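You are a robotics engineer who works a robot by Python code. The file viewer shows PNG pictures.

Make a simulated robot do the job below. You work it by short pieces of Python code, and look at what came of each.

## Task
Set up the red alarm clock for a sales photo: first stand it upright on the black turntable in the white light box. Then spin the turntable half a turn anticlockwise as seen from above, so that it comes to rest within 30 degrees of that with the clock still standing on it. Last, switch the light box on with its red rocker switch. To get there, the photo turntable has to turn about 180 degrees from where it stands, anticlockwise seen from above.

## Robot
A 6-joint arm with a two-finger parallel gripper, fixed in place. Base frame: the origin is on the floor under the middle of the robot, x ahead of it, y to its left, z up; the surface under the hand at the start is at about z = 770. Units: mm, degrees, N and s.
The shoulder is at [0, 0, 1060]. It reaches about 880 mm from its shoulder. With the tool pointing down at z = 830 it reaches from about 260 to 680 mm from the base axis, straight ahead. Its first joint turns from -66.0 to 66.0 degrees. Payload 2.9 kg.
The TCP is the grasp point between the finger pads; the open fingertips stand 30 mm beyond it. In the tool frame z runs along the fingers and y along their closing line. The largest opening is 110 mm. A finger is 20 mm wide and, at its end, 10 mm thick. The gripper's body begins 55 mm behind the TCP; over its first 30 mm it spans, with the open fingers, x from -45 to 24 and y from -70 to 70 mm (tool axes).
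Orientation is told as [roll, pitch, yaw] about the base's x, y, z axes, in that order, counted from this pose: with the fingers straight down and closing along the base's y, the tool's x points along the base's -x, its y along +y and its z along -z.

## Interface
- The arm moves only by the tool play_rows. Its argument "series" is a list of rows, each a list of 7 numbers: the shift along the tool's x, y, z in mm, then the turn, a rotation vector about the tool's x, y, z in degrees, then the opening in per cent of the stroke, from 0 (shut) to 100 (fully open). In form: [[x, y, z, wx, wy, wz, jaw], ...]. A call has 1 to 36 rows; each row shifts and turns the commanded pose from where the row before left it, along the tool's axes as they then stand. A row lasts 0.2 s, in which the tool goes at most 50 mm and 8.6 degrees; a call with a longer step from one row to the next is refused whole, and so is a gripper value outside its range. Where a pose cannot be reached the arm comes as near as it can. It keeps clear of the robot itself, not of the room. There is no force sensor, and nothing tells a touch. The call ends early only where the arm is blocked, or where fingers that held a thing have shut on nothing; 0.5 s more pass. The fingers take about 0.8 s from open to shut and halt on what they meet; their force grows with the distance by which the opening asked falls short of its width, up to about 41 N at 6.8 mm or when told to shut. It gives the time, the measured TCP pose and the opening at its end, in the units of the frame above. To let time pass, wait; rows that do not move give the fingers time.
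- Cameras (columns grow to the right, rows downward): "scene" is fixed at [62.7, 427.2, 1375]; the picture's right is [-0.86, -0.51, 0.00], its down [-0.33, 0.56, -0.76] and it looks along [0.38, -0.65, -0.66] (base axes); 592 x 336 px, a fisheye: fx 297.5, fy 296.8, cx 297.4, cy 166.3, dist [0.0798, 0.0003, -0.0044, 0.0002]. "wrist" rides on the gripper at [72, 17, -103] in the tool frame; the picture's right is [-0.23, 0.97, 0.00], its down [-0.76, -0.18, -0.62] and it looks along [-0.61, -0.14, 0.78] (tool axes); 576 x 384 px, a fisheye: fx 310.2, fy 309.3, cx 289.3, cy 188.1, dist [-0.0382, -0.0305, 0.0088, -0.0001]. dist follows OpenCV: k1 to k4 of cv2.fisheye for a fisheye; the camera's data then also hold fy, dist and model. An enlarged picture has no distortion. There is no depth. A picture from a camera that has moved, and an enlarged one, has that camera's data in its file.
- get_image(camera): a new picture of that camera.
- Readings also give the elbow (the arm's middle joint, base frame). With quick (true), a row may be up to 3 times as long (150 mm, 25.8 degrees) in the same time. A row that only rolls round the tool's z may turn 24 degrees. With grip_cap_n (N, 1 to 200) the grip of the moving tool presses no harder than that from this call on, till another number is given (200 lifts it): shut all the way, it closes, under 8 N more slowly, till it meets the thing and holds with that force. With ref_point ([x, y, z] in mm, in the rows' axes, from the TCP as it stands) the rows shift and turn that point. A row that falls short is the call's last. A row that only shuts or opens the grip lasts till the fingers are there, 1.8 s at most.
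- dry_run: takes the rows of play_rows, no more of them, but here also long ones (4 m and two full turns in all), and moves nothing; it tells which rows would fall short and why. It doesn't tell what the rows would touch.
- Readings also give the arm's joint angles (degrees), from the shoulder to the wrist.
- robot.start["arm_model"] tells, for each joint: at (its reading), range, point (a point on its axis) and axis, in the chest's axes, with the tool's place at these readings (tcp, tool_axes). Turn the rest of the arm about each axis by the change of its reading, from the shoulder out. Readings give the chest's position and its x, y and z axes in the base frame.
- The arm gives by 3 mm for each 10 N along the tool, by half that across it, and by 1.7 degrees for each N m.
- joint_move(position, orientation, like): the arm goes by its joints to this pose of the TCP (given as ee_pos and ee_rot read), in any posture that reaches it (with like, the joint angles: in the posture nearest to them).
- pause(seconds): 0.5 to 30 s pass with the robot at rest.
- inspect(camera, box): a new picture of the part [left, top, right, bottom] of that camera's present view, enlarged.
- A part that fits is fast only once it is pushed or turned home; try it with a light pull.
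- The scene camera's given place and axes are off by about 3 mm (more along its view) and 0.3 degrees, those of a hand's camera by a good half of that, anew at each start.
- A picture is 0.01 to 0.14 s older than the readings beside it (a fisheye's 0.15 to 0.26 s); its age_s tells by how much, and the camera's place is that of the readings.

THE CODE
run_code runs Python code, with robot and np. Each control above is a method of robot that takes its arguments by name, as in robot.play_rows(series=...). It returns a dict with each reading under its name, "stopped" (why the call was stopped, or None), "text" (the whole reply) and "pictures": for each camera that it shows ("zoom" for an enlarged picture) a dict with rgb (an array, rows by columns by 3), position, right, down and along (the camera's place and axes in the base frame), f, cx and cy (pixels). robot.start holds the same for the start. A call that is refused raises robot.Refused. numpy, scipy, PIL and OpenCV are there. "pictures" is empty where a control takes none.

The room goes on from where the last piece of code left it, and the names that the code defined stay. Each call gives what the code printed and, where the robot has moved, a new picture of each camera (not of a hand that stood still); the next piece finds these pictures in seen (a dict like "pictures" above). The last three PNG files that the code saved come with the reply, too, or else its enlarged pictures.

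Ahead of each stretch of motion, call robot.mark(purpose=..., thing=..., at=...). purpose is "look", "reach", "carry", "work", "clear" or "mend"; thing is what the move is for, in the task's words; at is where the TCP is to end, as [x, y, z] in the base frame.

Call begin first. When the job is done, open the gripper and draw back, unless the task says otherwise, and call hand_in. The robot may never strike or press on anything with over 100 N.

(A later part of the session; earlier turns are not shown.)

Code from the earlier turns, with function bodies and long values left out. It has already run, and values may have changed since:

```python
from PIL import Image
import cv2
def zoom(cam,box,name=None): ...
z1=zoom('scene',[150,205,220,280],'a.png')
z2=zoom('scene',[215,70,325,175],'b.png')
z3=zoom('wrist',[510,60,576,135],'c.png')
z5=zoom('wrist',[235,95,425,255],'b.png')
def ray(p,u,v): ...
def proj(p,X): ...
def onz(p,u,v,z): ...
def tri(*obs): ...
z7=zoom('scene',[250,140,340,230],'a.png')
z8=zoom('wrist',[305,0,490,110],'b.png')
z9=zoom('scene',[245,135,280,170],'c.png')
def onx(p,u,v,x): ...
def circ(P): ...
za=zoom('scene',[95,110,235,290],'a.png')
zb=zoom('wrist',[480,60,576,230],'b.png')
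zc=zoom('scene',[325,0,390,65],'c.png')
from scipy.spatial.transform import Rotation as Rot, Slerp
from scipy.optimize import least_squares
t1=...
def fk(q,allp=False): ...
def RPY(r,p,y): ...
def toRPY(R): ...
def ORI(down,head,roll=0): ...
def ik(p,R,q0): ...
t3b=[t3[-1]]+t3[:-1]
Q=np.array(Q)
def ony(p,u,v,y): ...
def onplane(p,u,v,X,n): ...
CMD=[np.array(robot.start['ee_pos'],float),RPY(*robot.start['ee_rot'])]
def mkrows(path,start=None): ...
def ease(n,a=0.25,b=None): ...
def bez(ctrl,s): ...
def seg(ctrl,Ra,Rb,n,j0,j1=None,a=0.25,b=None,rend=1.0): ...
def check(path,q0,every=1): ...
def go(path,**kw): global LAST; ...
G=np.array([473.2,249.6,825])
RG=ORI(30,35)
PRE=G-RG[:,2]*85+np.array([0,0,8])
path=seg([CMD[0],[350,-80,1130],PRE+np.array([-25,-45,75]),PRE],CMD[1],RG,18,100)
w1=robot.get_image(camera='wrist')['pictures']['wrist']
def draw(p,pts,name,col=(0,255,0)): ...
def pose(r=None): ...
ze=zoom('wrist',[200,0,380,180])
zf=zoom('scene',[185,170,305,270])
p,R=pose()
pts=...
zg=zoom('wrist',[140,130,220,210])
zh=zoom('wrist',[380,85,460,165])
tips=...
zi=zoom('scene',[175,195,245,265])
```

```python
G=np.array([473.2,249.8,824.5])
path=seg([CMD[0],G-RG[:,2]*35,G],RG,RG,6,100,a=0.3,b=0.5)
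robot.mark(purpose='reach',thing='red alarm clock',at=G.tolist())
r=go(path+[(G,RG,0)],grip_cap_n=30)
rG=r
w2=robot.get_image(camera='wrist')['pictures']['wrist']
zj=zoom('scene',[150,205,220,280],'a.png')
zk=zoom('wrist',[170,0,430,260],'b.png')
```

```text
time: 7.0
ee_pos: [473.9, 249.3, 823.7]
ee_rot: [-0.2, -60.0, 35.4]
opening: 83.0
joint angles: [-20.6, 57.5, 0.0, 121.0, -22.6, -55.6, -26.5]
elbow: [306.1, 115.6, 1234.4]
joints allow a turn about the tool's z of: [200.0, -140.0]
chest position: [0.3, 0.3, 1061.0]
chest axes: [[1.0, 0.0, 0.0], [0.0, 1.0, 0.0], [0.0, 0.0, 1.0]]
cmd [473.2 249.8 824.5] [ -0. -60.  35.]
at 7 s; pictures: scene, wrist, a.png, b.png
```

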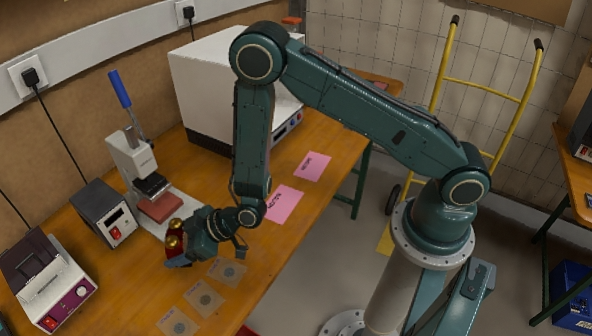

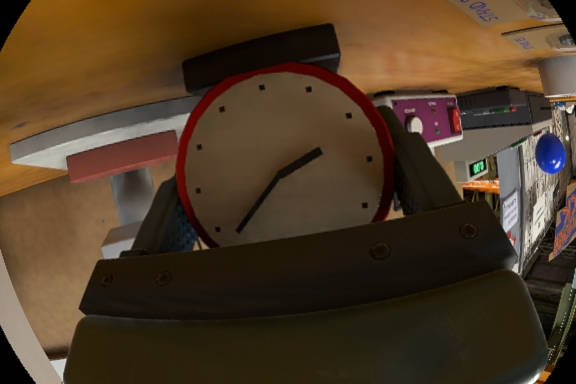

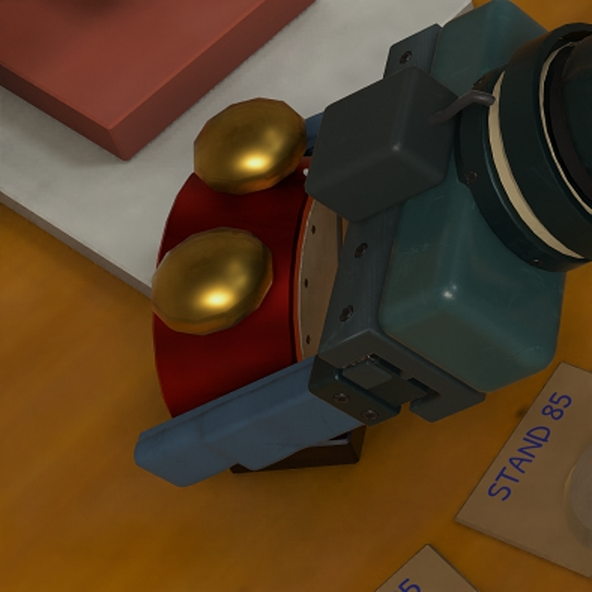

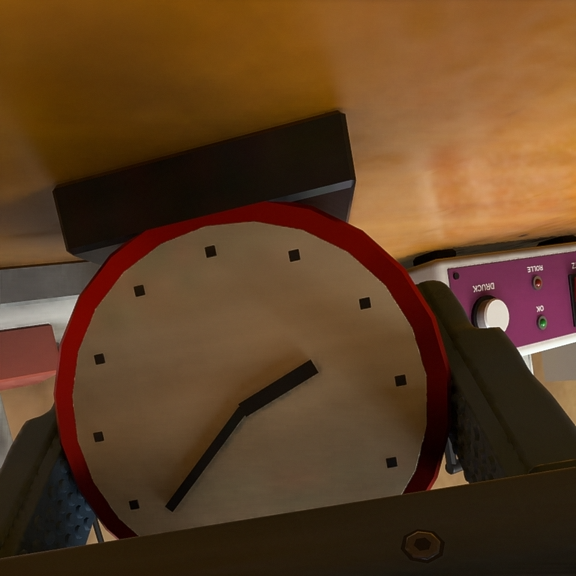

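```python
def boxpts(lo,hi,n=5):
    g=[np.linspace(a,b,n) for a,b in zip(lo,hi)]; return np.stack(np.meshgrid(*g),-1).reshape(-1,3)
def handpts(op):
    h=op/2
    return np.vstack([boxpts([-10,h,-55],[10,h+15,0]),boxpts([-10,-h-15,-55],[10,-h,0]),boxpts([-10,h,0],[10,h+10,30]),boxpts([-10,-h-10,0],[10,-h,30]),boxpts([-26,-70,-115],[26,70,-55],9),boxpts([-48,-25,-100],[0,25,-55],7),boxpts([-42,-42,-145],[42,42,-110],7),boxpts([-36,-40,-235],[36,40,-145],7),boxpts([60,0,-140],[100,36,-95])])
CLK=(np.vstack([boxpts([-20,-30,-51],[20,30,-38]),boxpts([-20,-42,-38],[20,42,58])])@Rot.from_euler('z',35,degrees=True).as_matrix().T)@RG
OBS=dict(left=([517,-85,775],[800,-78,1108]),right=([517,-399,775],[800,-392,1108]),roof=([517,-399,1101],[800,-78,1108]),base=([517,-399,770],[800,-78,852]),panel=([507,-380,800],[517,-95,840]),cam=([532,-266,1056],[566,-214,1101]),lens=([560,-255,1031],[598,-225,1101]),table=([290,-900,700],[900,900,777]),press=([560,100,770],[760,260,1100]))
def clear(path,op=None,clock=False):
    best={}
    for i,(p,R,j) in enumerate(path):
        P=handpts(op if op is not None else j*1.1)
        if clock: P=np.vstack([P,CLK])
        W=P@R.T+p
        for k,(lo,hi) in OBS.items():
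            d=np.linalg.norm(np.maximum(0,np.maximum(np.array(lo)-W,W-np.array(hi))),axis=1).min()
            if k not in best or d<best[k][0]: best[k]=(round(float(d),1),i)
    print(best)
RP=ORI(30,-8); MOUTH=np.array([520,-222,928.])
path=seg([G,G+[0,0,120],[420,170,960],[395,-120,950],[420,-212,935],MOUTH],RG,RP,22,0,a=0.3,b=0.3)
check(path,LAST['joint angles']); clear(path,83,True)
clear([(np.array([648,-240,920.]),RP,100)],None,True)
```

```text
0 [473.2 249.8 827.4] [ -0.  -60.   34.8] [-21.   57.    0.  121.3 -21.5 -55.7 -25. ] 0.0
1 [473.  249.5 836. ] [ -0.  -60.   34.2] [-21.6  55.4   0.  122.  -19.3 -55.3 -22.4] 0.0
2 [472.1 247.9 850.3] [ -0.  -60.   33.1] [-22.4  52.8   0.  123.3 -16.1 -54.7 -18.6] 0.0
3 [469.6 242.9 869.7] [ -0.  -60.   31.6] [-23.2  49.3   0.  125.4 -12.4 -53.8 -14.3] 0.0
4 [464.4 230.3 891.6] [ -0.  -60.   29.7] [-23.   45.1   0.  128.5  -9.7 -53.  -11.1] 0.0
5 [456.6 206.9 911.4] [ -0.  -60.   27.4] [-21.1  40.9   0.  132.5  -9.  -52.9 -10.3] 0.0
6 [447.7 173.7 926.1] [ -0.  -60.   24.7] [-17.1  37.5   0.  136.8 -11.1 -53.6 -12.7] 0.0
7 [440.  137.5 935.1] [ -0.  -60.   21.9] [-11.4  35.2   0.  140.6 -15.7 -54.4 -18.2] 0.0
8 [433.7 100.4 940.5] [ -0.  -60.   19.1] [ -4.3  34.1   0.  143.6 -22.4 -54.7 -26.1] 0.0
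9 [428.9  62.7 943.7] [ -0.  -60.   16.3] [  3.6  33.9   0.  145.7 -30.3 -54.1 -35.6] 0.0
10 [425.5  24.8 945.3] [ -0.  -60.   13.5] [ 11.8  34.4   0.  146.9 -37.4 -52.5 -44.6] 0.0
11 [423.6 -13.2 945.6] [ -0.  -60.   10.7] [ 19.4  35.1   0.  147.  -42.6 -50.  -51.3] 0.0
12 [423.7 -51.3 945. ] [  0.  -60.    7.9] [ 26.1  35.7   0.  145.9 -45.3 -47.  -55.2] 0.0
13 [426.2 -89.2 943.6] [ -0.  -60.    5.1] [ 31.7  36.4   0.  143.7 -46.1 -43.9 -56.3] 0.0
14 [ 432.  -126.8  941.3] [  0.  -60.    2.3] [ 35.9  37.2   0.  140.2 -45.3 -41.  -55.1] 0.0
15 [ 442.8 -162.5  938.3] [  0.  -60.   -0.4] [ 38.6  38.2   0.  135.7 -43.2 -38.6 -51.8] 0.0
16 [ 458.2 -189.9  935.1] [  0.  -60.   -2.7] [ 39.2  39.5   0.  130.8 -40.1 -37.  -47.2] 0.0
17 [ 476.9 -207.6  932.2] [  0.  -60.   -4.6] [ 38.3  40.7   0.  126.2 -36.4 -36.1 -41.9] 0.0
18 [ 494.8 -216.6  930.1] [  0.  -60.   -6.1] [ 36.6  41.7   0.  122.5 -32.7 -35.6 -37. ] 0.0
19 [ 508.6 -220.3  928.9] [  0.  -60.   -7.2] [ 35.   42.5   0.  120.  -29.8 -35.4 -33.1] 0.0
20 [ 517.1 -221.7  928.2] [  0.  -60.   -7.8] [ 34.   42.9   0.  118.5 -27.9 -35.2 -30.8] 0.0
21 [ 520. -222.  928.] [ -0. -60.  -8.] [ 33.6  43.    0.  118.  -27.2 -35.2 -30. ] 0.0
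max step 38.07467961515838 2.7878192534381188
every row is in reach
{'left': (50.3, 15), 'right': (113.2, 21), 'roof': (98.3, 21), 'base': (25.0, 21), 'panel': (37.0, 21), 'cam': (68.2, 21), 'lens': (49.3, 21), 'table': (0.0, 0), 'press': (32.0, 0)}
{'left': (70.0, 0), 'right': (82.0, 0), 'roof': (51.9, 0), 'base': (17.0, 0), 'panel': (40.9, 0), 'cam': (23.3, 0), 'lens': (9.7, 0), 'table': (92.0, 0), 'press': (255.4, 0)}
at 7 s; pictures: scene, wrist
```

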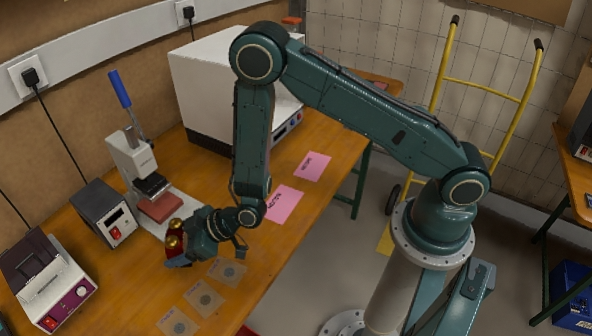

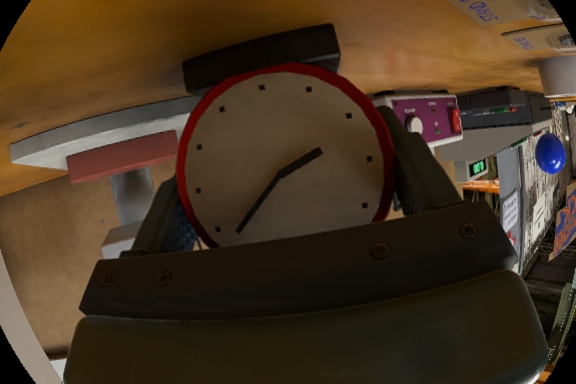

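```python
path=seg([G,G+[0,0,120],[430,170,960],[415,-110,950],[428,-212,935],MOUTH],RG,RP,22,0,a=0.3,b=0.3)
clear(path,83,True)
robot.mark(purpose='carry',thing='red alarm clock',at=[648,-240,909])
r=go(path); rM=r
w3=robot.get_image(camera='wrist')['pictures']['wrist']
zl=zoom('wrist',[130,0,400,200],'a.png')
zm=zoom('scene',[225,40,345,160],'b.png')
zk2=zoom('wrist',[170,0,430,260],'c.png')
```

```text
{'left': (41.0, 15), 'right': (113.2, 21), 'roof': (98.3, 21), 'base': (25.0, 21), 'panel': (37.0, 21), 'cam': (68.2, 21), 'lens': (49.3, 21), 'table': (0.0, 0), 'press': (32.0, 0)}
time: 11.9
ee_pos: [519.1, -222.0, 927.9]
ee_rot: [0.2, -60.1, -8.4]
opening: 82.9
joint angles: [33.6, 43.1, 0.0, 118.0, -27.2, -35.3, -29.9]
elbow: [225.9, -154.6, 1308.8]
joints allow a turn about the tool's z of: [200.0, -140.0]
chest position: [0.3, 0.3, 1061.0]
chest axes: [[1.0, 0.0, 0.0], [0.0, 1.0, 0.0], [0.0, 0.0, 1.0]]
cmd [ 520. -222.  928.] [ -0. -60.  -8.]
at 12 s; pictures: scene, wrist, a.png, b.png, c.png
```

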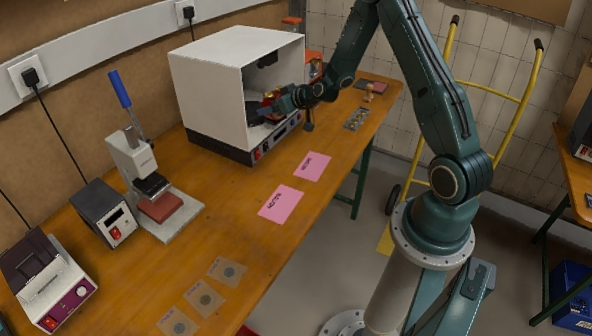

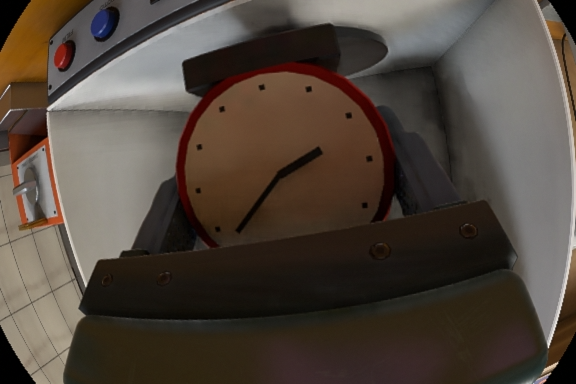

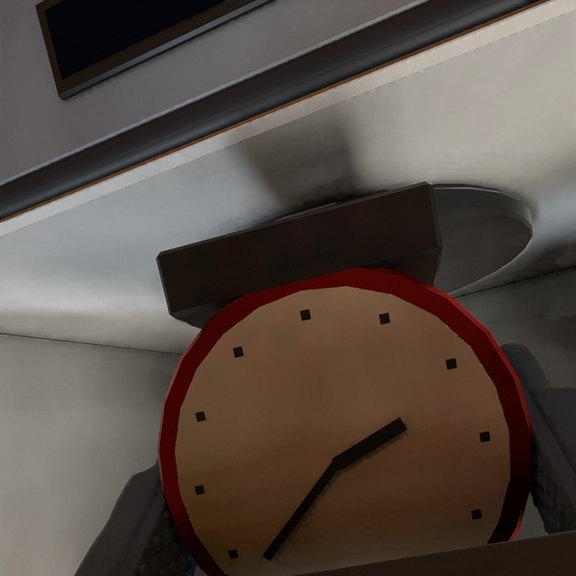

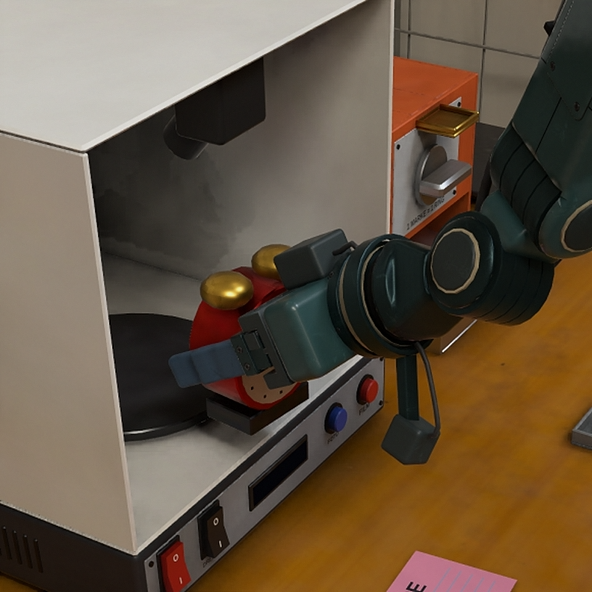

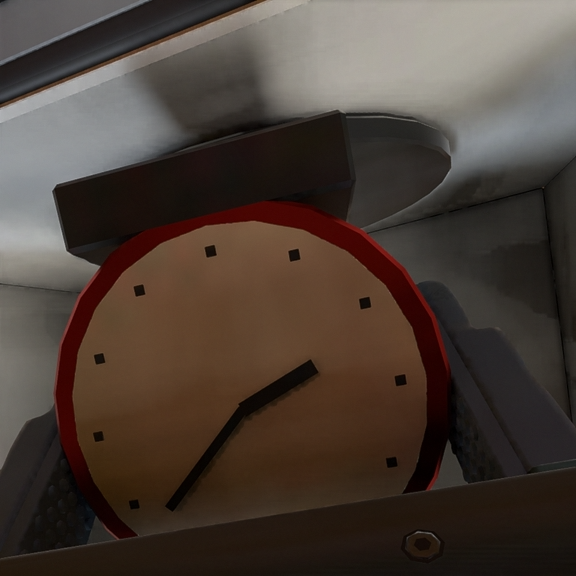

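```python
def ring(c,r,z,n=48): t=np.linspace(0,2*np.pi,n,endpoint=False); return np.c_[c[0]+r*np.cos(t),c[1]+r*np.sin(t),np.full(n,z)]
zn=zoom('wrist',[310,0,410,100]); 
def bright(p,g=0.6):
    q=dict(p); q['rgb']=(255*(p['rgb']/255.)**g).astype(np.uint8); return q
draw(bright(zn),ring([648,-240],84,860),'a.png')
zo=zoom('wrist',[30,0,160,130])
draw(zo,[[511.5,-359.5,822.7],[511.9,-313.6,821.4],[519.6,-395.7,850.7],[517.1,-385.7,835.6],[517.6,-385.3,795.3]],'b.png')
zp=zoom('scene',[275,95,315,135],'c.png')
pp,RR=pose(); print(RR.T@(zn['position']-pp), CMD[1].T@(zn['position']-CMD[0]),CMD[1].T@zn['along']*1000)
for rr in (robot.start,rG,rM):
    a,b=fk(rr['joint angles']); print(a,toRPY(b),rr['ee_pos'],rr['ee_rot'])
```

```text
[  72.5   16.  -102.1] [  73.1   16.4 -102.7] [-607.3 -143.8  781.4]
[ 315.2 -292.  1157.9] [-0. -0.  0.] [315.9, -291.9, 1156.9] [0.1, 0.0, 0.0]
[473.6 249.5 825. ] [ -0.3 -60.   35.5] [473.9, 249.3, 823.7] [-0.2, -60.0, 35.4]
[ 519.9 -222.2  927.7] [  0.1 -60.   -8.2] [519.1, -222.0, 927.9] [0.2, -60.1, -8.4]
at 12 s; pictures: a.png, b.png, c.png
```

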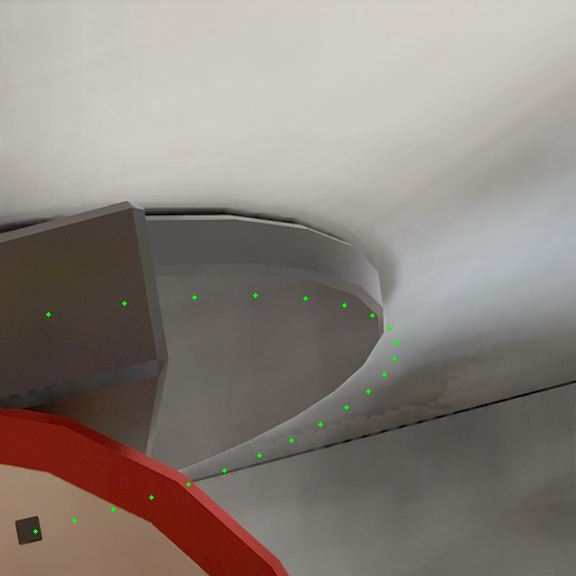

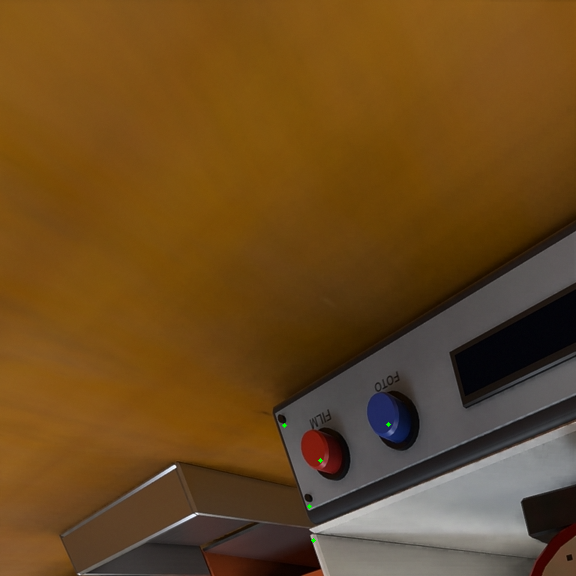

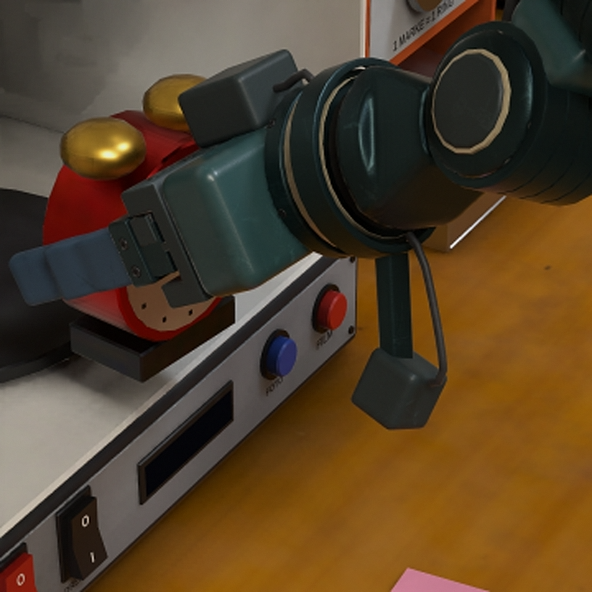

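```python
def meanpose(js,pos,rot,pic):
    a,b=fk(js); Rc=np.c_[pic['right'],pic['down'],pic['along']]@MR.T
    Rm=Rot.from_matrix([b,RPY(*rot),Rc]).mean(weights=[2,1,1]).as_matrix()
    return (2*a+np.array(pos)+pic['position']-Rm@MP)/4,Rm
al=np.array([-.6065,-.142,.7823]); rt=np.array([-.2265,.974,0]); al/=np.linalg.norm(al); rt-=al*(rt@al); rt/=np.linalg.norm(rt); MR=np.c_[rt,np.cross(al,rt),al]; MP=np.array([72.4,16.7,-103])
POSES=dict(S=meanpose(robot.start['joint angles'],robot.start['ee_pos'],robot.start['ee_rot'],z3),P=meanpose([-14.2,49.4,0,137.9,-38.1,-60.1,-45.2],[412.0,206.8,876.0],[-0.5,-60.2,35.5],ze),G=meanpose(rG['joint angles'],rG['ee_pos'],rG['ee_rot'],zk),M=meanpose(rM['joint angles'],rM['ee_pos'],rM['ee_rot'],zk2))
# observation: (point, picture, wristpose or None, u, v, pose for tool-fixed point or None)
O=[]; PT={}
def add(n,X,*obs):
    PT.setdefault(n,np.array(X,float))
    for o in obs: O.append((n,)+o+((None,) if len(o)==4 else ()))
te=[(366.5,407),(299,441),(226,436),(166,395),(133,327),(136,249),(175,180.5),(242.5,141),(320,143),(384.5,187),(418,260),(410,341)]
for i in range(12):
    add(f't{i}',tri((z1,*t1[i]),(ze,*te[i]))[0],(z1,None,*t1[i]),(ze,'P',*te[i]))
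    if t3b[i]: add(f't{i}',0,(z3,'S',*t3b[i]))
tk={3:(135,504.5),4:(98.5,437),5:(99,359),6:(139.5,290.5),7:(210.5,251),8:(294,255.5),9:(364.5,303),10:(401,380),11:(391.5,462.5)}
for i,uv in tk.items(): add(f'h{i}',RG.T@(PT[f't{i}']-G),(zk2,'M',*uv,'M'))
add('h9',0,(zp,None,143,307,'M')); add('h8',0,(zp,None,164,320,'M')); add('h7',0,(zp,None,187,318,'M'))
add('fL',[441,262,774],(z1,None,357,467),(z3,'S',281,236),(ze,'P',364,9)); add('fR',[475,214,774],(z1,None,393,305),(z3,'S',169,311),(ze,'P',96,86))
cards=[((393,72),(45,427)),((535,114),(19,325)),((436,276),(201,261)),((283,227),(210,375)),((205,288),(282,370)),((359,345),(285,254)),((215,558),(494,187)),((48,487),(470,316))]
for i,(a,b) in enumerate(cards): add(f'c{i}',tri((z7,*a),(z8,*b))[0],(z7,None,*a),(z8,'S',*b))
add('s0',[425,8,774],(z7,None,68,402),(z8,'S',398,359)); add('s1',[438,9,774],(z7,None,43,393),(z8,'S',396,377)); add('s2',[510,127,774],(za,None,465,327),(zb,'S',108,250),(w1,'P',99,56))
add('mark',[569,-239,858],(z9,None,327,41.5),(z5,'S',336.5,314.5))
add('red',[511,-359,820],(z2,None,460,275),(z5,'S',119,239),(zo,'M',316,451)); add('blue',[511,-313,820],(z2,None,425,308),(z5,'S',193,224),(zo,'M',385,416))
add('sc1',[517,-385,835],(z2,None,473,240),(z5,'S',79,267.5),(zo,'M',308,498)); add('sc2',[517,-385,795],(z2,None,471,290),(z5,'S',84,232),(zo,'M',282,419))
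add('fa',[10,-55,30],(zg,'P',310,159,'P'),(zi,None,260,174,'P'),(zc,None,341,392,'S')); add('fb',[-10,-55,30],(zg,'P',410,345,'P'),(zi,None,217,139,'P'),(zc,None,288,383,'S'))
add('fc',[10,55,30],(zh,'P',114,197,'P')); add('fd',[-10,55,30],(zh,'P',115,396,'P'))
CIRC=[(z5,'S',u,v) for u,v in [(233,451),(221,420),(226,385),(250,349),(290,320),(340,305),(390,304),(440,322),(472,355),(481,388),(473,416)]]+[(z2,None,u,v) for u,v in [(170,191),(210,189),(255,196),(295,215),(314,245),(305,275),(270,301),(230,315),(186,323)]]+[(zn,'M',u,v) for u,v in [(160,276),(230,272),(300,277),(343,292),(372,311),(379,334),(364,365),(326,397),(268,432),(190,469)]]
def ba(verbose=True):
    names=list(PT); pk=list(POSES); n0=12+6*len(pk)
    def unpack(x):
        ps={k:(POSES[k][0]+x[12+6*i:15+6*i],Rot.from_rotvec(x[15+6*i:18+6*i],degrees=True).as_matrix()@POSES[k][1]) for i,k in enumerate(pk)}
        return ps,{n:x[n0+6+3*i:n0+9+3*i] for i,n in enumerate(names)},x[n0:n0+6]
    def cams(x,ps):
        s=robot.start['pictures']['scene']; C={None:(s['position']+x[:3],Rot.from_rotvec(x[3:6],degrees=True).as_matrix()@np.c_[s['right'],s['down'],s['along']])}
        m=Rot.from_rotvec(x[9:12],degrees=True).as_matrix()@MR
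        for k,(p,R) in ps.items(): C[k]=(p+R@(MP+x[6:9]),R@m)
        return C
    def dirc(pic,u,v):
        o,d=ray(pic,u,v); return np.linalg.solve(np.c_[pic['right'],pic['down'],pic['along']],d)
    OD=[dirc(o[1],o[3],o[4]) for o in O]; CD=[dirc(c[0],c[2],c[3]) for c in CIRC]
    def f(x):
        ps,pt,(tz,ct,cx,cy,cz,cr)=unpack(x); C=cams(x,ps); res=[]
        for o,d in zip(O,OD):
            X=pt[o[0]]
            if o[5]: X=ps[o[5]][0]+ps[o[5]][1]@X
            c,R=C[o[2]]; w=R.T@(X-c); res+=list((w-d*(w@d))/(0.15+np.linalg.norm(w)*0.0007))
        for cc,d in zip(CIRC,CD):
            c,R=C[cc[1]]; d=R@d; X=c+d*(cz-c[2])/d[2]; res.append((np.hypot(X[0]-cx,X[1]-cy)-cr)/1.5)
        res+=list(x[:3]/3)+list(x[3:6]/.3)+list(x[6:9]/1.7)+list(x[9:12]/.2)
        for i in range(len(pk)): res+=list(x[12+6*i:15+6*i]/.4)+list(x[15+6*i:18+6*i]/.08)
        for n in ('s0','s1','s2'): res.append((pt[n][2]-tz)/.2)
        for n in ('fL','fR'): res.append((pt[n][2]-tz-.5)/.5)
        for i in range(8): res.append((pt[f'c{i}'][2]-tz-ct)/.2)
        res.append((pt['mark'][2]-cz-.3)/.3)
        for n,X in dict(fa=[9.7,-55,29.5],fb=[-9.7,-55,29.5],fc=[9.7,55,29.5],fd=[-9.7,55,29.5]).items(): res+=list((pt[n]-X)/np.array([.4,.4,.8]))
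        for i in tk: res.append(((ps['G'][0]+ps['G'][1]@pt[f'h{i}'])[2]-pt[f't{i}'][2])/.7)
        for i,j in ((3,9),(4,10),(5,11),(3,7),(7,11),(6,10),(4,8),(3,11),(5,9),(6,8)): res.append((np.linalg.norm(pt[f'h{i}']-pt[f'h{j}'])-np.linalg.norm(pt[f't{i}']-pt[f't{j}']))/.3)
        for i in tk: res+=list(((ps['G'][0]+ps['G'][1]@pt[f'h{i}'])-pt[f't{i}'])[:2]/2)
        return np.array(res)
    x0=np.r_[np.zeros(n0),[773,1,648,-240,857,84],np.concatenate([PT[n] for n in names])]
    s=least_squares(f,x0,loss='soft_l1',max_nfev=25); ps,pt,g=unpack(s.x)
    if verbose:
        print('scene',s.x[:6].round(2).tolist(),'wrist',s.x[6:12].round(2).tolist()); print('table,card,turntable',g)
        e=np.linalg.norm(s.fun[:3*len(O)].reshape(-1,3),axis=1); print('bad',[(O[i][0],O[i][2],round(e[i],1)) for i in np.where(e>2)[0]],'rms',np.sqrt((e**2).mean()))
    return s.x,ps,pt,g,cams(s.x,ps)
X,ps,pt,g,CAMS=ba()
for k in ps: print(k,ps[k][0],toRPY(ps[k][1]))
for n in ('mark','red','blue','sc1','sc2','fL','fR','fa','fb','fc','fd'): print(n,pt[n])
hc=(pt['h4']+pt['h10'])/2; print('dial centre in hand',ORI(30,0)@hc)
```

```text
scene [2.94, 1.27, -4.34, 0.01, 0.18, -0.13] wrist [1.45, 1.31, -0.36, 0.01, 0.01, 0.11]
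table,card,turntable [ 770.6    2.2  649.2 -239.9  854.7   84.1]
bad [('h7', None, np.float64(2.7))] rms 0.518811651852452
S [ 315.4 -291.8 1158.1] [ 0.1 -0.1 -0. ]
P [412.9 206.  876.1] [ -0.5 -60.1  35.5]
G [473.3 249.7 825.1] [ -0.3 -60.   35.5]
M [ 519.8 -221.9  927.3] [  0.2 -60.   -8.3]
mark [ 570.2 -239.8  855. ]
red [ 512.5 -361.3  815.2]
blue [ 513.1 -314.6  814.7]
sc1 [ 518.7 -387.8  828.5]
sc2 [ 518.6 -387.1  788.7]
fL [441.5 264.3 771.1]
fR [475.5 216.1 771.3]
fa [  9.7 -55.4  29.3]
fb [ -9.6 -55.3  29. ]
fc [ 9.8 55.4 29.3]
fd [-9.7 55.4 29.1]
dial centre in hand [-19.2   0.   -2.7]
at 12 s; pictures: none, as the robot has not moved
```

```python
for k in OBS:
    lo,hi=OBS[k]; OBS[k]=([lo[0]+1,lo[1],lo[2]-5],[hi[0]+1,hi[1],hi[2]-5])
PL=np.array([648.2,-239.8,908.6])
path=seg([MOUTH,[590,-232,921],[645,-239.4,919],PL+[0,0,5]],RP,RP,9,0,a=0.3,b=0.5)
clear(path,83,True)
robot.mark(purpose='carry',thing='red alarm clock',at=PL.tolist())
r=go(path); rH=r
zq=zoom('wrist',[90,0,480,200],'a.png')
zr=zoom('scene',[230,45,320,135],'b.png')
```

```text
{'left': (65.4, 4), 'right': (87.7, 8), 'roof': (53.2, 7), 'base': (15.6, 8), 'panel': (39.5, 8), 'cam': (24.8, 8), 'lens': (11.3, 8), 'table': (90.6, 8), 'press': (254.5, 5)}
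time: 14.1
ee_pos: [647.3, -239.3, 913.9]
ee_rot: [0.2, -60.1, -8.3]
opening: 82.9
joint angles: [26.4, 54.5, 0.0, 89.7, -17.0, -22.1, -15.8]
elbow: [281.9, -137.1, 1251.6]
joints allow a turn about the tool's z of: [180.0, -150.0]
chest position: [0.3, 0.3, 1061.0]
chest axes: [[1.0, 0.0, 0.0], [0.0, 1.0, 0.0], [0.0, 0.0, 1.0]]
cmd [ 648.2 -239.8  913.6] [  0. -60.  -8.]
at 14 s; pictures: scene, wrist, a.png, b.png
```

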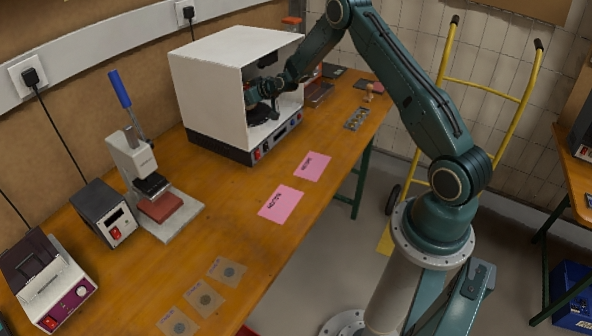

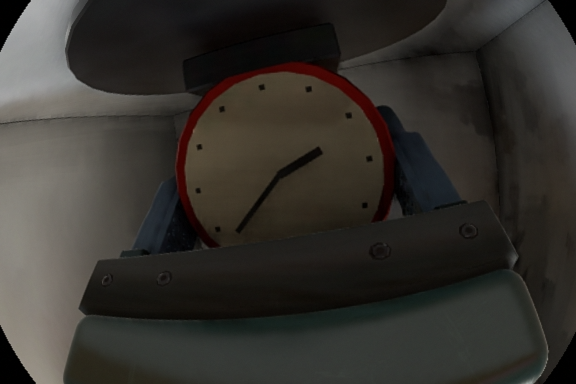

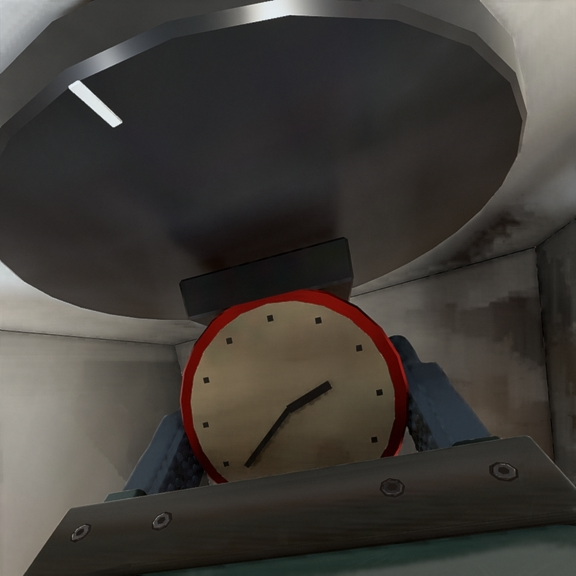

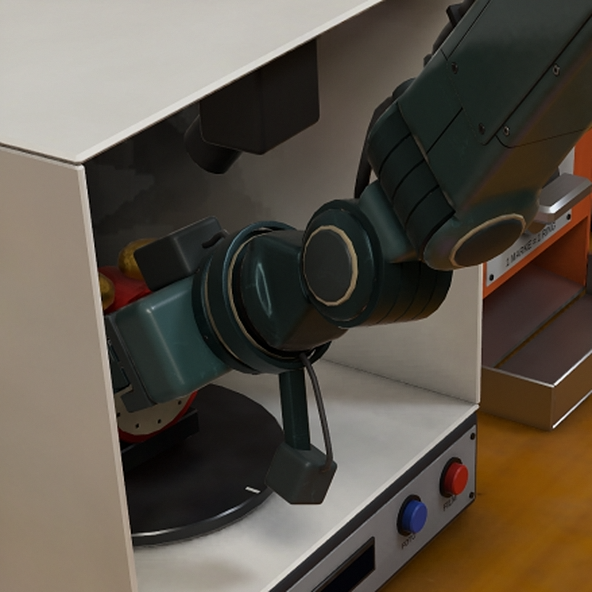

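```python
POSES['H']=meanpose(rH['joint angles'],rH['ee_pos'],rH['ee_rot'],zq)
add('mark',0,(zq,'H',97.5,106),(zr,None,253.5,490))
CIRC+=[(zq,'H',u,v) for u,v in [(22,278),(65,303),(122,317),(180,319),(400,272),(450,243),(492,204),(519,156),(521,110),(470,47),(400,22),(300,17),(190,37),(10,140)]]
X,ps,pt,g,CAMS=ba()
for k in ps: print(k,ps[k][0],toRPY(ps[k][1]))
print(pt['mark'],'gap',(ps['H'][0][2]-g[4])-(ps['G'][0][2]-g[0]))
```

```text
scene [2.06, 1.32, -4.53, -0.0, 0.15, -0.06] wrist [1.54, 1.3, -0.47, 0.05, 0.0, 0.02]
table,card,turntable [ 770.2    2.3  651.2 -239.8  854.2   84.3]
bad [('h7', None, np.float64(2.6))] rms 0.5169334205033665
S [ 315.5 -291.9 1158.1] [ 0.  -0.1 -0. ]
P [412.9 206.2 875.6] [ -0.5 -60.1  35.5]
G [473.3 249.8 824.6] [ -0.3 -60.   35.5]
M [ 520.  -221.8  927.3] [  0.2 -60.   -8.3]
H [ 647.  -240.2  914.5] [  0.  -60.1  -8.2]
[ 570.7 -239.9  854.5] gap 5.9315275718470275
at 14 s; pictures: none, as the robot has not moved
```

```python
PL=np.array([650.3,-239.7,907.4])
robot.mark(purpose='carry',thing='red alarm clock',at=PL.tolist())
r=go(seg([CMD[0],PL+[0,0,4],PL],RP,RP,3,0,a=0.2,b=0.7)); rD=r
a,b=fk(r['joint angles']); print(a,toRPY(b))
zs=zoom('wrist',[90,0,480,200],'a.png')
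zt=zoom('scene',[230,45,320,135],'b.png')
```

```text
time: 14.8
ee_pos: [648.5, -239.5, 908.9]
ee_rot: [0.1, -60.1, -8.3]
opening: 82.9
joint angles: [26.2, 55.4, 0.0, 89.0, -16.9, -22.4, -15.8]
elbow: [283.0, -140.4, 1242.0]
joints allow a turn about the tool's z of: [180.0, -150.0]
chest position: [0.3, 0.3, 1061.0]
chest axes: [[1.0, 0.0, 0.0], [0.0, 1.0, 0.0], [0.0, 0.0, 1.0]]
cmd [ 650.3 -239.7  907.4] [  0. -60.  -8.]
[ 649.7 -239.9  909.3] [  0.  -60.2  -8.2]
at 15 s; pictures: scene, wrist, a.png, b.png
```

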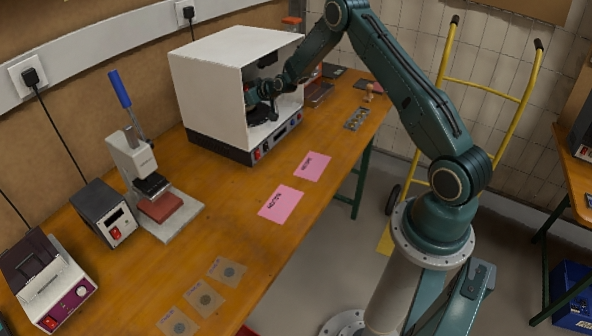

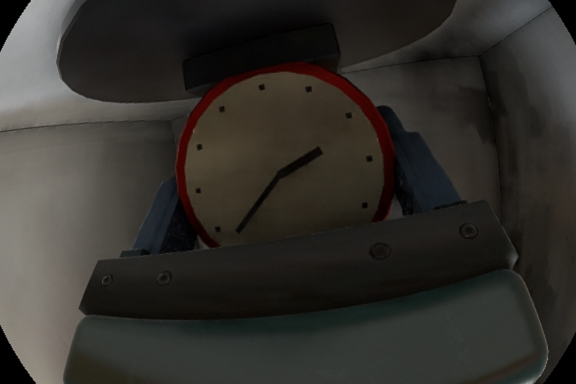

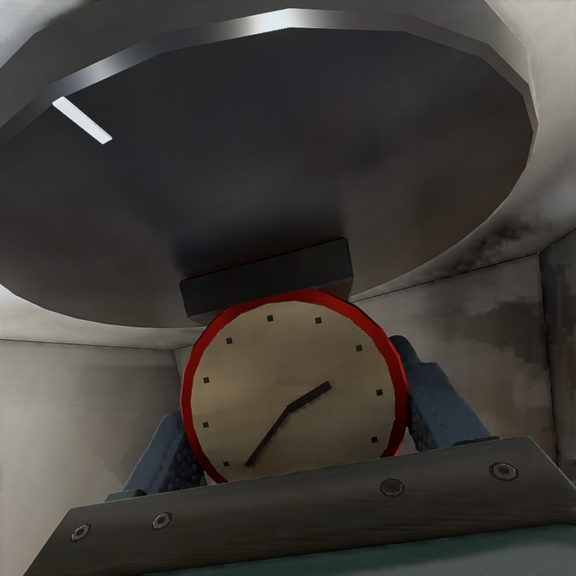

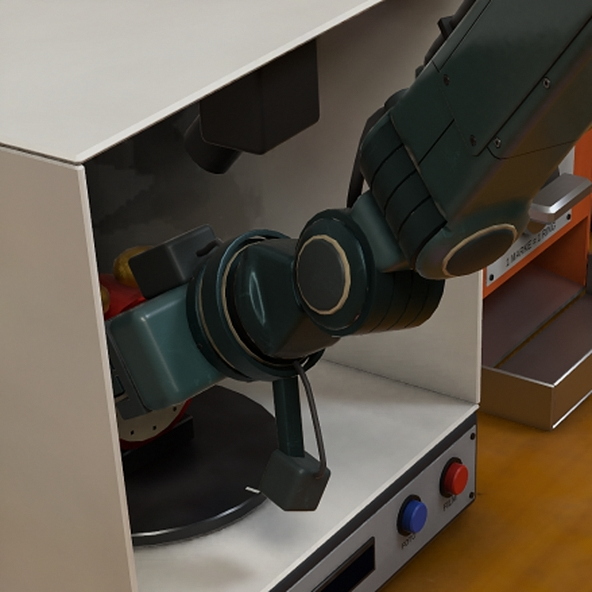

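```python
TC=np.array([651.0,-239.8]); TZ=854.4; RAD=69.; TIP=np.array([10,0,29.6])
def spinpose(ang,h):
    R=ORI(36,8-20*(ang-90)/180); t=np.radians(ang)
    return (np.array([TC[0]+RAD*np.cos(t),TC[1]+RAD*np.sin(t),TZ+h])-R@TIP,R,0)
def clockdist(p,R,op,yaw):
    W=(handpts(op)@R.T+p-np.array([650.7,-240,TZ+52]))@Rot.from_euler('z',yaw,degrees=True).as_matrix()
    d1=np.hypot(np.maximum(0,np.abs(W[:,0])-20),np.maximum(0,np.hypot(W[:,1],W[:,2])-42))
    d2=np.linalg.norm(np.maximum(0,np.abs(W-[0,0,-45])-[20,30,7]),axis=1)
    d3=np.linalg.norm(np.maximum(0,np.abs(W-[0,0,45])-[16,40,10]),axis=1)
    return round(float(min(d1.min(),d2.min(),d3.min())),1)
arc=[spinpose(a,-1.5) for a in np.linspace(90,275,20)]
clear(arc); print([clockdist(p,R,0,-8+a-90) for (p,R,j),a in zip(arc,np.linspace(90,275,20))])
S0=spinpose(90,7)
from scipy.interpolate import CubicSpline
keys=np.array([PL,[608,-233.8,908],[581,-222,906],[574,-203,903],[581,-185,898],[604,-177.5,893],S0[0]]); tk_=[0,2.4,4.4,6.4,8.4,10.4,13]
cs=CubicSpline(tk_,keys,bc_type='clamped'); sl=Slerp([0,1],Rot.from_matrix([RP,S0[1]]))
jaws=[92,92,92,92,60,30,0,0,0,0,0,0,0]
path=[(cs(i),sl(np.clip((i-3)/9,0,1)).as_matrix(),jaws[i-1]) for i in range(1,14)]
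check(path+arc[::1],LAST['joint angles'],2); clear(path,100)
lag=[92,92,92]+jaws
print([clockdist(p,R,j*1.1,-8) for p,R,j in path]); print([clockdist(p,R,lag[i]*1.1,-8) for i,(p,R,j) in enumerate(path)])
```

```text
{'left': (23.0, 1), 'right': (24.2, 18), 'roof': (61.2, 19), 'base': (5.7, 19), 'panel': (18.3, 19), 'cam': (34.8, 19), 'lens': (28.6, 19), 'table': (80.7, 19), 'press': (208.0, 1)}
[10.5, 14.1, 16.5, 19.5, 22.9, 22.9, 22.6, 22.7, 23.3, 24.3, 25.1, 23.8, 22.9, 22.4, 22.4, 22.9, 20.2, 16.9, 9.8, 3.8]
0 [ 639.5 -238.5  907.7] [  0. -60.  -8.] [ 26.7  54.6   0.   91.4 -17.6 -23.6 -16.9] 0.0
2 [ 596.9 -231.   907.6] [  0. -60.  -8.] [ 28.5  50.9   0.  101.6 -20.4 -29.3 -20.9] 0.0
4 [ 577.3 -216.9  905.2] [ -0.3 -58.7  -4.2] [ 29.8  49.5   0.  105.7 -24.6 -28.9 -26.4] 0.0
6 [ 574.6 -196.9  901.6] [ -0.4 -57.3  -0.6] [ 29.   49.2   0.  106.7 -26.4 -27.3 -29. ] 0.0
8 [ 586.3 -181.8  896.6] [ -0.3 -56.    2.9] [ 27.7  50.3   0.  104.1 -27.1 -23.8 -30. ] 0.0
10 [ 613.2 -176.1  891.1] [ -0.1 -54.7   6.3] [ 26.6  53.    0.   96.9 -27.6 -17.7 -29.5] 0.0
12 [ 633.1 -173.3  886.9] [  0. -54.   8.] [ 25.7  55.3   0.   91.5 -27.5 -14.  -28.6] 0.0
14 [ 621.4 -174.   878.4] [ -0.  -54.    6.9] [ 26.   55.2   0.   94.4 -27.3 -16.7 -29.3] 0.0
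16 [ 599.3 -181.1  878.4] [  0.  -54.    4.8] [ 27.3  53.4   0.   99.4 -27.2 -20.  -30.2] 0.0
18 [ 581.1 -195.1  878.4] [ -0.  -54.    2.6] [ 29.2  52.3   0.  102.7 -27.4 -22.  -31. ] 0.0
20 [ 568.9 -214.3  878.4] [ -0.  -54.    0.4] [ 31.4  51.9   0.  103.9 -27.6 -22.7 -31.4] 0.0
22 [ 564.  -236.4  878.4] [  0.  -54.   -1.7] [ 33.4  52.2   0.  103.1 -27.3 -22.3 -31. ] 0.0
24 [ 567.  -258.9  878.4] [  0.  -54.   -3.9] [ 34.7  53.    0.  100.4 -26.4 -21.  -29.4] 0.0
26 [ 577.6 -279.   878.4] [  0.  -54.   -6.1] [ 35.1  54.3   0.   96.4 -24.6 -19.3 -26.7] 0.0
28 [ 594.6 -294.5  878.4] [  0.  -54.   -8.2] [ 34.6  56.    0.   91.5 -22.1 -17.2 -23.1] 0.0
30 [ 616.  -303.4  878.4] [  0.  -54.  -10.4] [ 33.1  57.9   0.   86.2 -18.9 -15.1 -18.9] 0.0
32 [ 639.4 -304.6  878.4] [  0.  -54.  -12.6] [ 30.9  59.9   0.   81.  -15.1 -13.  -14.5] 0.0
max step 22.73922481190954 1.8979056247139174
every row is in reach
{'left': (23.1, 12), 'right': (88.4, 0), 'roof': (61.4, 12), 'base': (14.2, 12), 'panel': (28.4, 12), 'cam': (34.4, 0), 'lens': (20.8, 0), 'table': (89.2, 12), 'press': (208.1, 12)}
[8.5, 8.4, 8.2, 15.5, 22.5, 27.2, 29.7, 27.2, 21.0, 15.3, 14.5, 8.6, 9.6]
[8.5, 8.4, 8.2, 15.5, 21.7, 24.0, 23.5, 22.1, 17.0, 15.3, 14.5, 8.6, 9.6]
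at 15 s; pictures: scene, wrist
```

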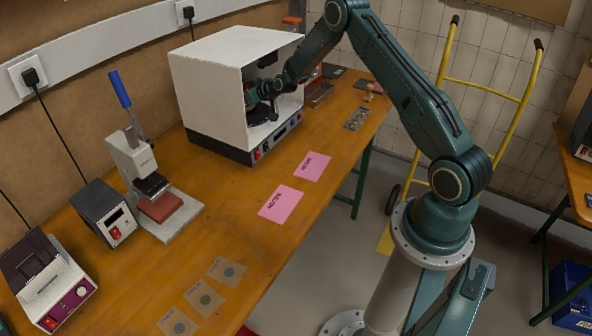

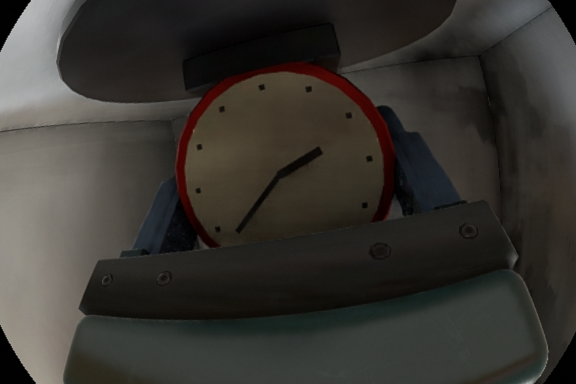

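```python
def spinpose(ang,h):
    R=ORI(35,5-9*(ang-90)/180); t=np.radians(ang)
    return (np.array([TC[0]+RAD*np.cos(t),TC[1]+RAD*np.sin(t),TZ+h])-R@TIP,R,0)
A0=87
angs=np.linspace(A0,272,20); arc=[spinpose(a,-1.5) for a in angs]
clear(arc); cd=[clockdist(p,R,0,-8+a-A0) for (p,R,j),a in zip(arc,angs)]; print(cd)
S0=spinpose(A0,6)
keys=np.array([PL,[608,-233.8,908],[581,-222,906],[574,-203,903],[581,-185,898],[604,-176.5,892],S0[0]])
cs=CubicSpline(tk_,keys,bc_type='clamped'); sl=Slerp([0,1],Rot.from_matrix([RP,S0[1]]))
path=[(cs(i),sl(np.clip((i-3)/9,0,1)).as_matrix(),jaws[i-1]) for i in range(1,14)]
cd2=[clockdist(p,R,lag[i]*1.1,-8) for i,(p,R,j) in enumerate(path)]; print(cd2)
if min(cd)>8 and min(cd2)>7:
    robot.mark(purpose='clear',thing='red alarm clock',at=path[3][0].tolist())
    r=go([(PL,RP,92)],grip_cap_n=200)
    if r['opening']>97:
        robot.mark(purpose='reach',thing='black turntable',at=S0[0].tolist())
        r=go(path); rS=r
        zu=zoom('wrist',[0,0,400,260],'a.png')
        zv=zoom('scene',[230,45,320,135],'b.png')
```

```text
{'left': (20.5, 1), 'right': (16.9, 19), 'roof': (72.5, 0), 'base': (5.7, 19), 'panel': (16.5, 19), 'cam': (44.2, 0), 'lens': (34.1, 0), 'table': (78.6, 0), 'press': (205.5, 1)}
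[10.2, 15.0, 17.2, 19.9, 23.0, 23.3, 23.0, 23.1, 23.6, 24.5, 25.7, 24.6, 23.6, 23.0, 22.8, 23.0, 22.9, 19.9, 16.8, 12.5]
[8.5, 8.4, 8.2, 15.8, 22.3, 25.0, 24.6, 23.0, 17.8, 15.4, 14.8, 9.2, 9.2]
time: 15.6
ee_pos: [648.5, -240.5, 907.3]
ee_rot: [0.0, -60.1, -8.2]
opening: 100.9
joint angles: [26.2, 55.6, 0.0, 89.0, -17.0, -22.5, -15.9]
elbow: [283.0, -140.4, 1242.0]
joints allow a turn about the tool's z of: [180.0, -150.0]
chest position: [0.3, 0.3, 1061.0]
chest axes: [[1.0, 0.0, 0.0], [0.0, 1.0, 0.0], [0.0, 0.0, 1.0]]
cmd [ 650.3 -239.7  907.4] [  0. -60.  -8.]
time: 18.6
ee_pos: [636.7, -173.4, 887.1]
ee_rot: [-0.6, -55.0, 5.5]
opening: 0.0
joint angles: [24.4, 55.2, 0.0, 92.4, -24.7, -17.1, -26.0]
elbow: [288.3, -132.8, 1246.4]
joints allow a turn about the tool's z of: [190.0, -140.0]
chest position: [0.3, 0.3, 1061.0]
chest axes: [[1.0, 0.0, 0.0], [0.0, 1.0, 0.0], [0.0, 0.0, 1.0]]
cmd [ 636.2 -172.6  885.6] [  0.  -55.    5.1]
at 19 s; pictures: scene, wrist, a.png, b.png
```

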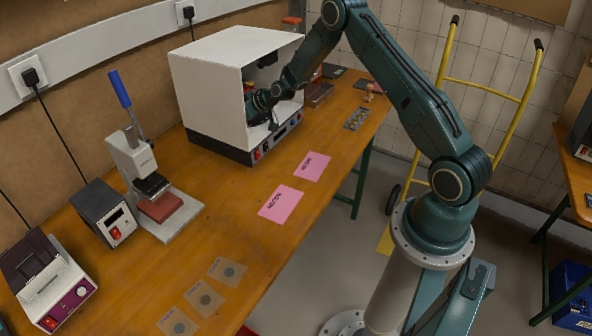

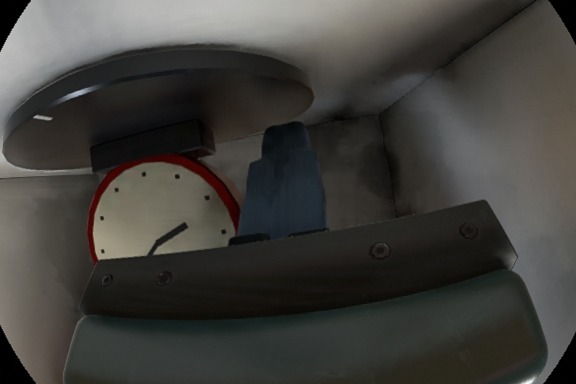

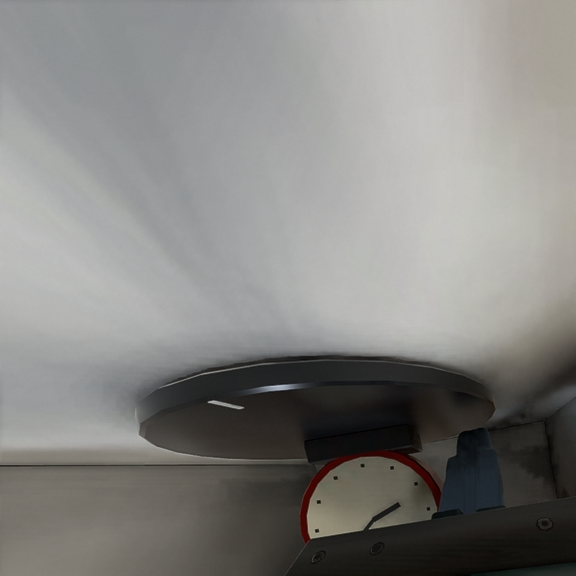

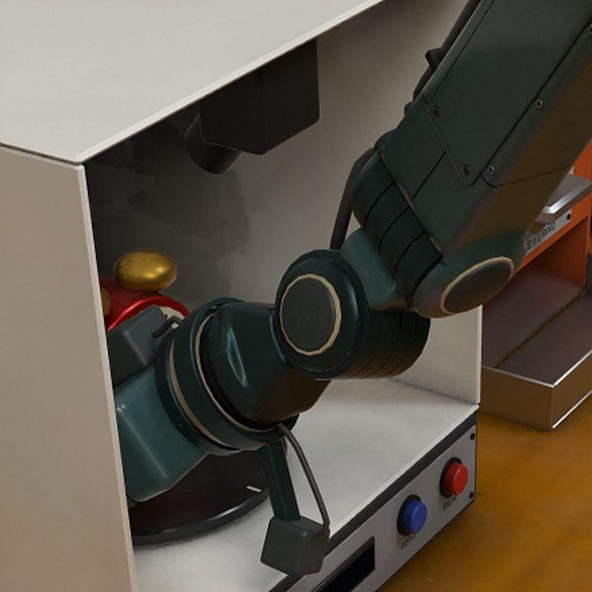

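```python
def fixw(pic,r=None):
    r=r or LAST; p,R=meanpose(r['joint angles'],r['ee_pos'],r['ee_rot'],pic)
    m=R@Rot.from_rotvec(X[9:12],degrees=True).as_matrix()@MR; q=dict(pic); q.update(position=p+R@(MP+X[6:9]),right=m[:,0],down=m[:,1],along=m[:,2],tp=p,tR=R); return q
def fixs(pic):
    c,m=CAMS[None]; q=dict(pic); q.update(position=c,right=m[:,0],down=m[:,1],along=m[:,2]); return q
zw=fixw(zoom('wrist',[170,20,340,190]))
tip=zw['tp']+zw['tR']@TIP; print('tip',tip,'r',np.hypot(*(tip[:2]-TC)))
draw(bright(zw),np.vstack([ring(TC,84.3,TZ),[tip]]),'a.png')
m=onz(fixw(zu),227,405,TZ); print('mark',m,np.degrees(np.arctan2(m[1]-TC[1],m[0]-TC[0])))
```

```text
tip [ 654.7 -171.3  861.4] r 68.62293330510276
mark [ 572.  -239.1  854.4] 179.46819915477468
at 19 s; pictures: a.png
```

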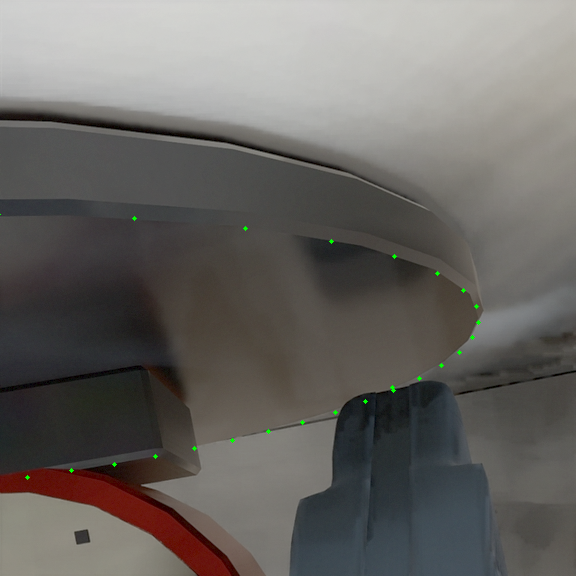

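```python
HP=-2.4
path=[spinpose(A0,0.5),spinpose(A0,HP),spinpose(A0+1,HP)]+[spinpose(A0+1+(180-A0-1)*s,HP) for s in ease(12,0.3,0.3)]
robot.mark(purpose='work',thing='black turntable',at=spinpose(A0+180,HP)[0].tolist())
r=go(path)
zw=fixw(zoom('wrist',[120,20,460,240])); tip=zw['tp']+zw['tR']@TIP; print('tip',tip,'r',np.hypot(*(tip[:2]-TC)))
draw(bright(zw),np.vstack([ring(TC,84.3,TZ),[tip]]),'a.png')
zv=fixs(zoom('scene',[230,60,310,140],'b.png'))
```

```text
time: 22.1
ee_pos: [562.7, -241.8, 880.2]
ee_rot: [-0.2, -55.3, 0.7]
opening: 0.0
joint angles: [35.3, 53.0, 0.0, 102.3, -31.1, -21.5, -35.0]
elbow: [254.3, -179.4, 1257.2]
joints allow a turn about the tool's z of: [200.0, -130.0]
chest position: [0.2, 0.3, 1061.0]
chest axes: [[1.0, 0.0, 0.0001], [0.0, 1.0, 0.0], [-0.0001, 0.0, 1.0]]
cmd [ 563.5 -240.   877.2] [ -0.  -55.    0.5]
tip [ 581.  -241.1  854.4] r 70.00694361116652
at 22 s; pictures: scene, wrist, a.png, b.png
```

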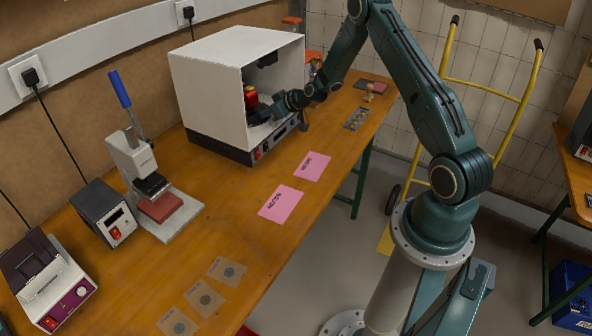

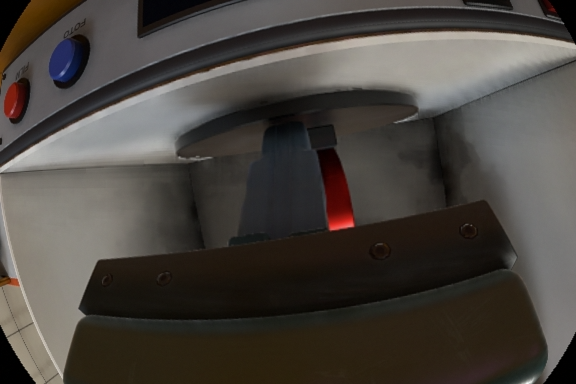

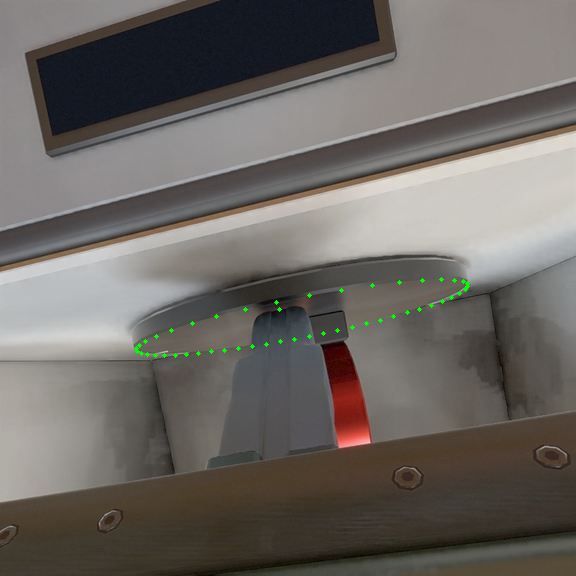

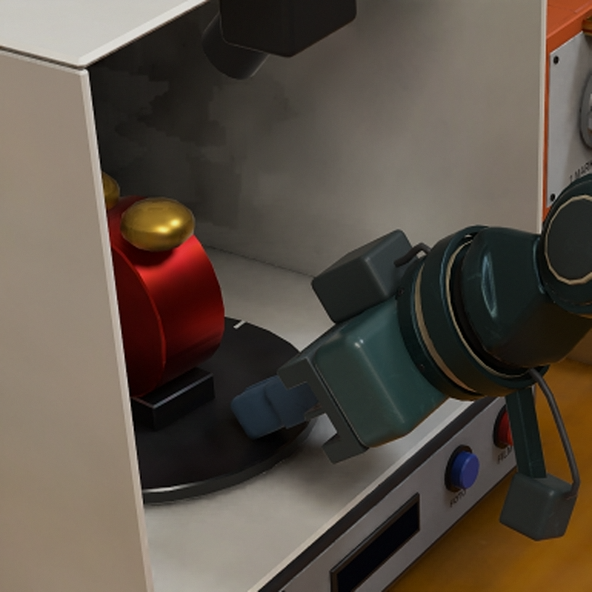

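```python
m=onz(zv,239,324,TZ); a1=np.degrees(np.arctan2(m[1]-TC[1],m[0]-TC[0]))%360; print('mark',m,a1-180,np.hypot(*(m[:2]-TC)))
zx=fixw(zoom('wrist',[455,0,575,40])); Image.fromarray(bright(zx)['rgb']).save('a.png')
zy=fixs(zoom('scene',[245,135,280,170],'b.png'))
```

```text
mark [ 652.9 -320.3  854.4] 91.34249916064186 80.53404032888415
at 22 s; pictures: a.png, b.png
```

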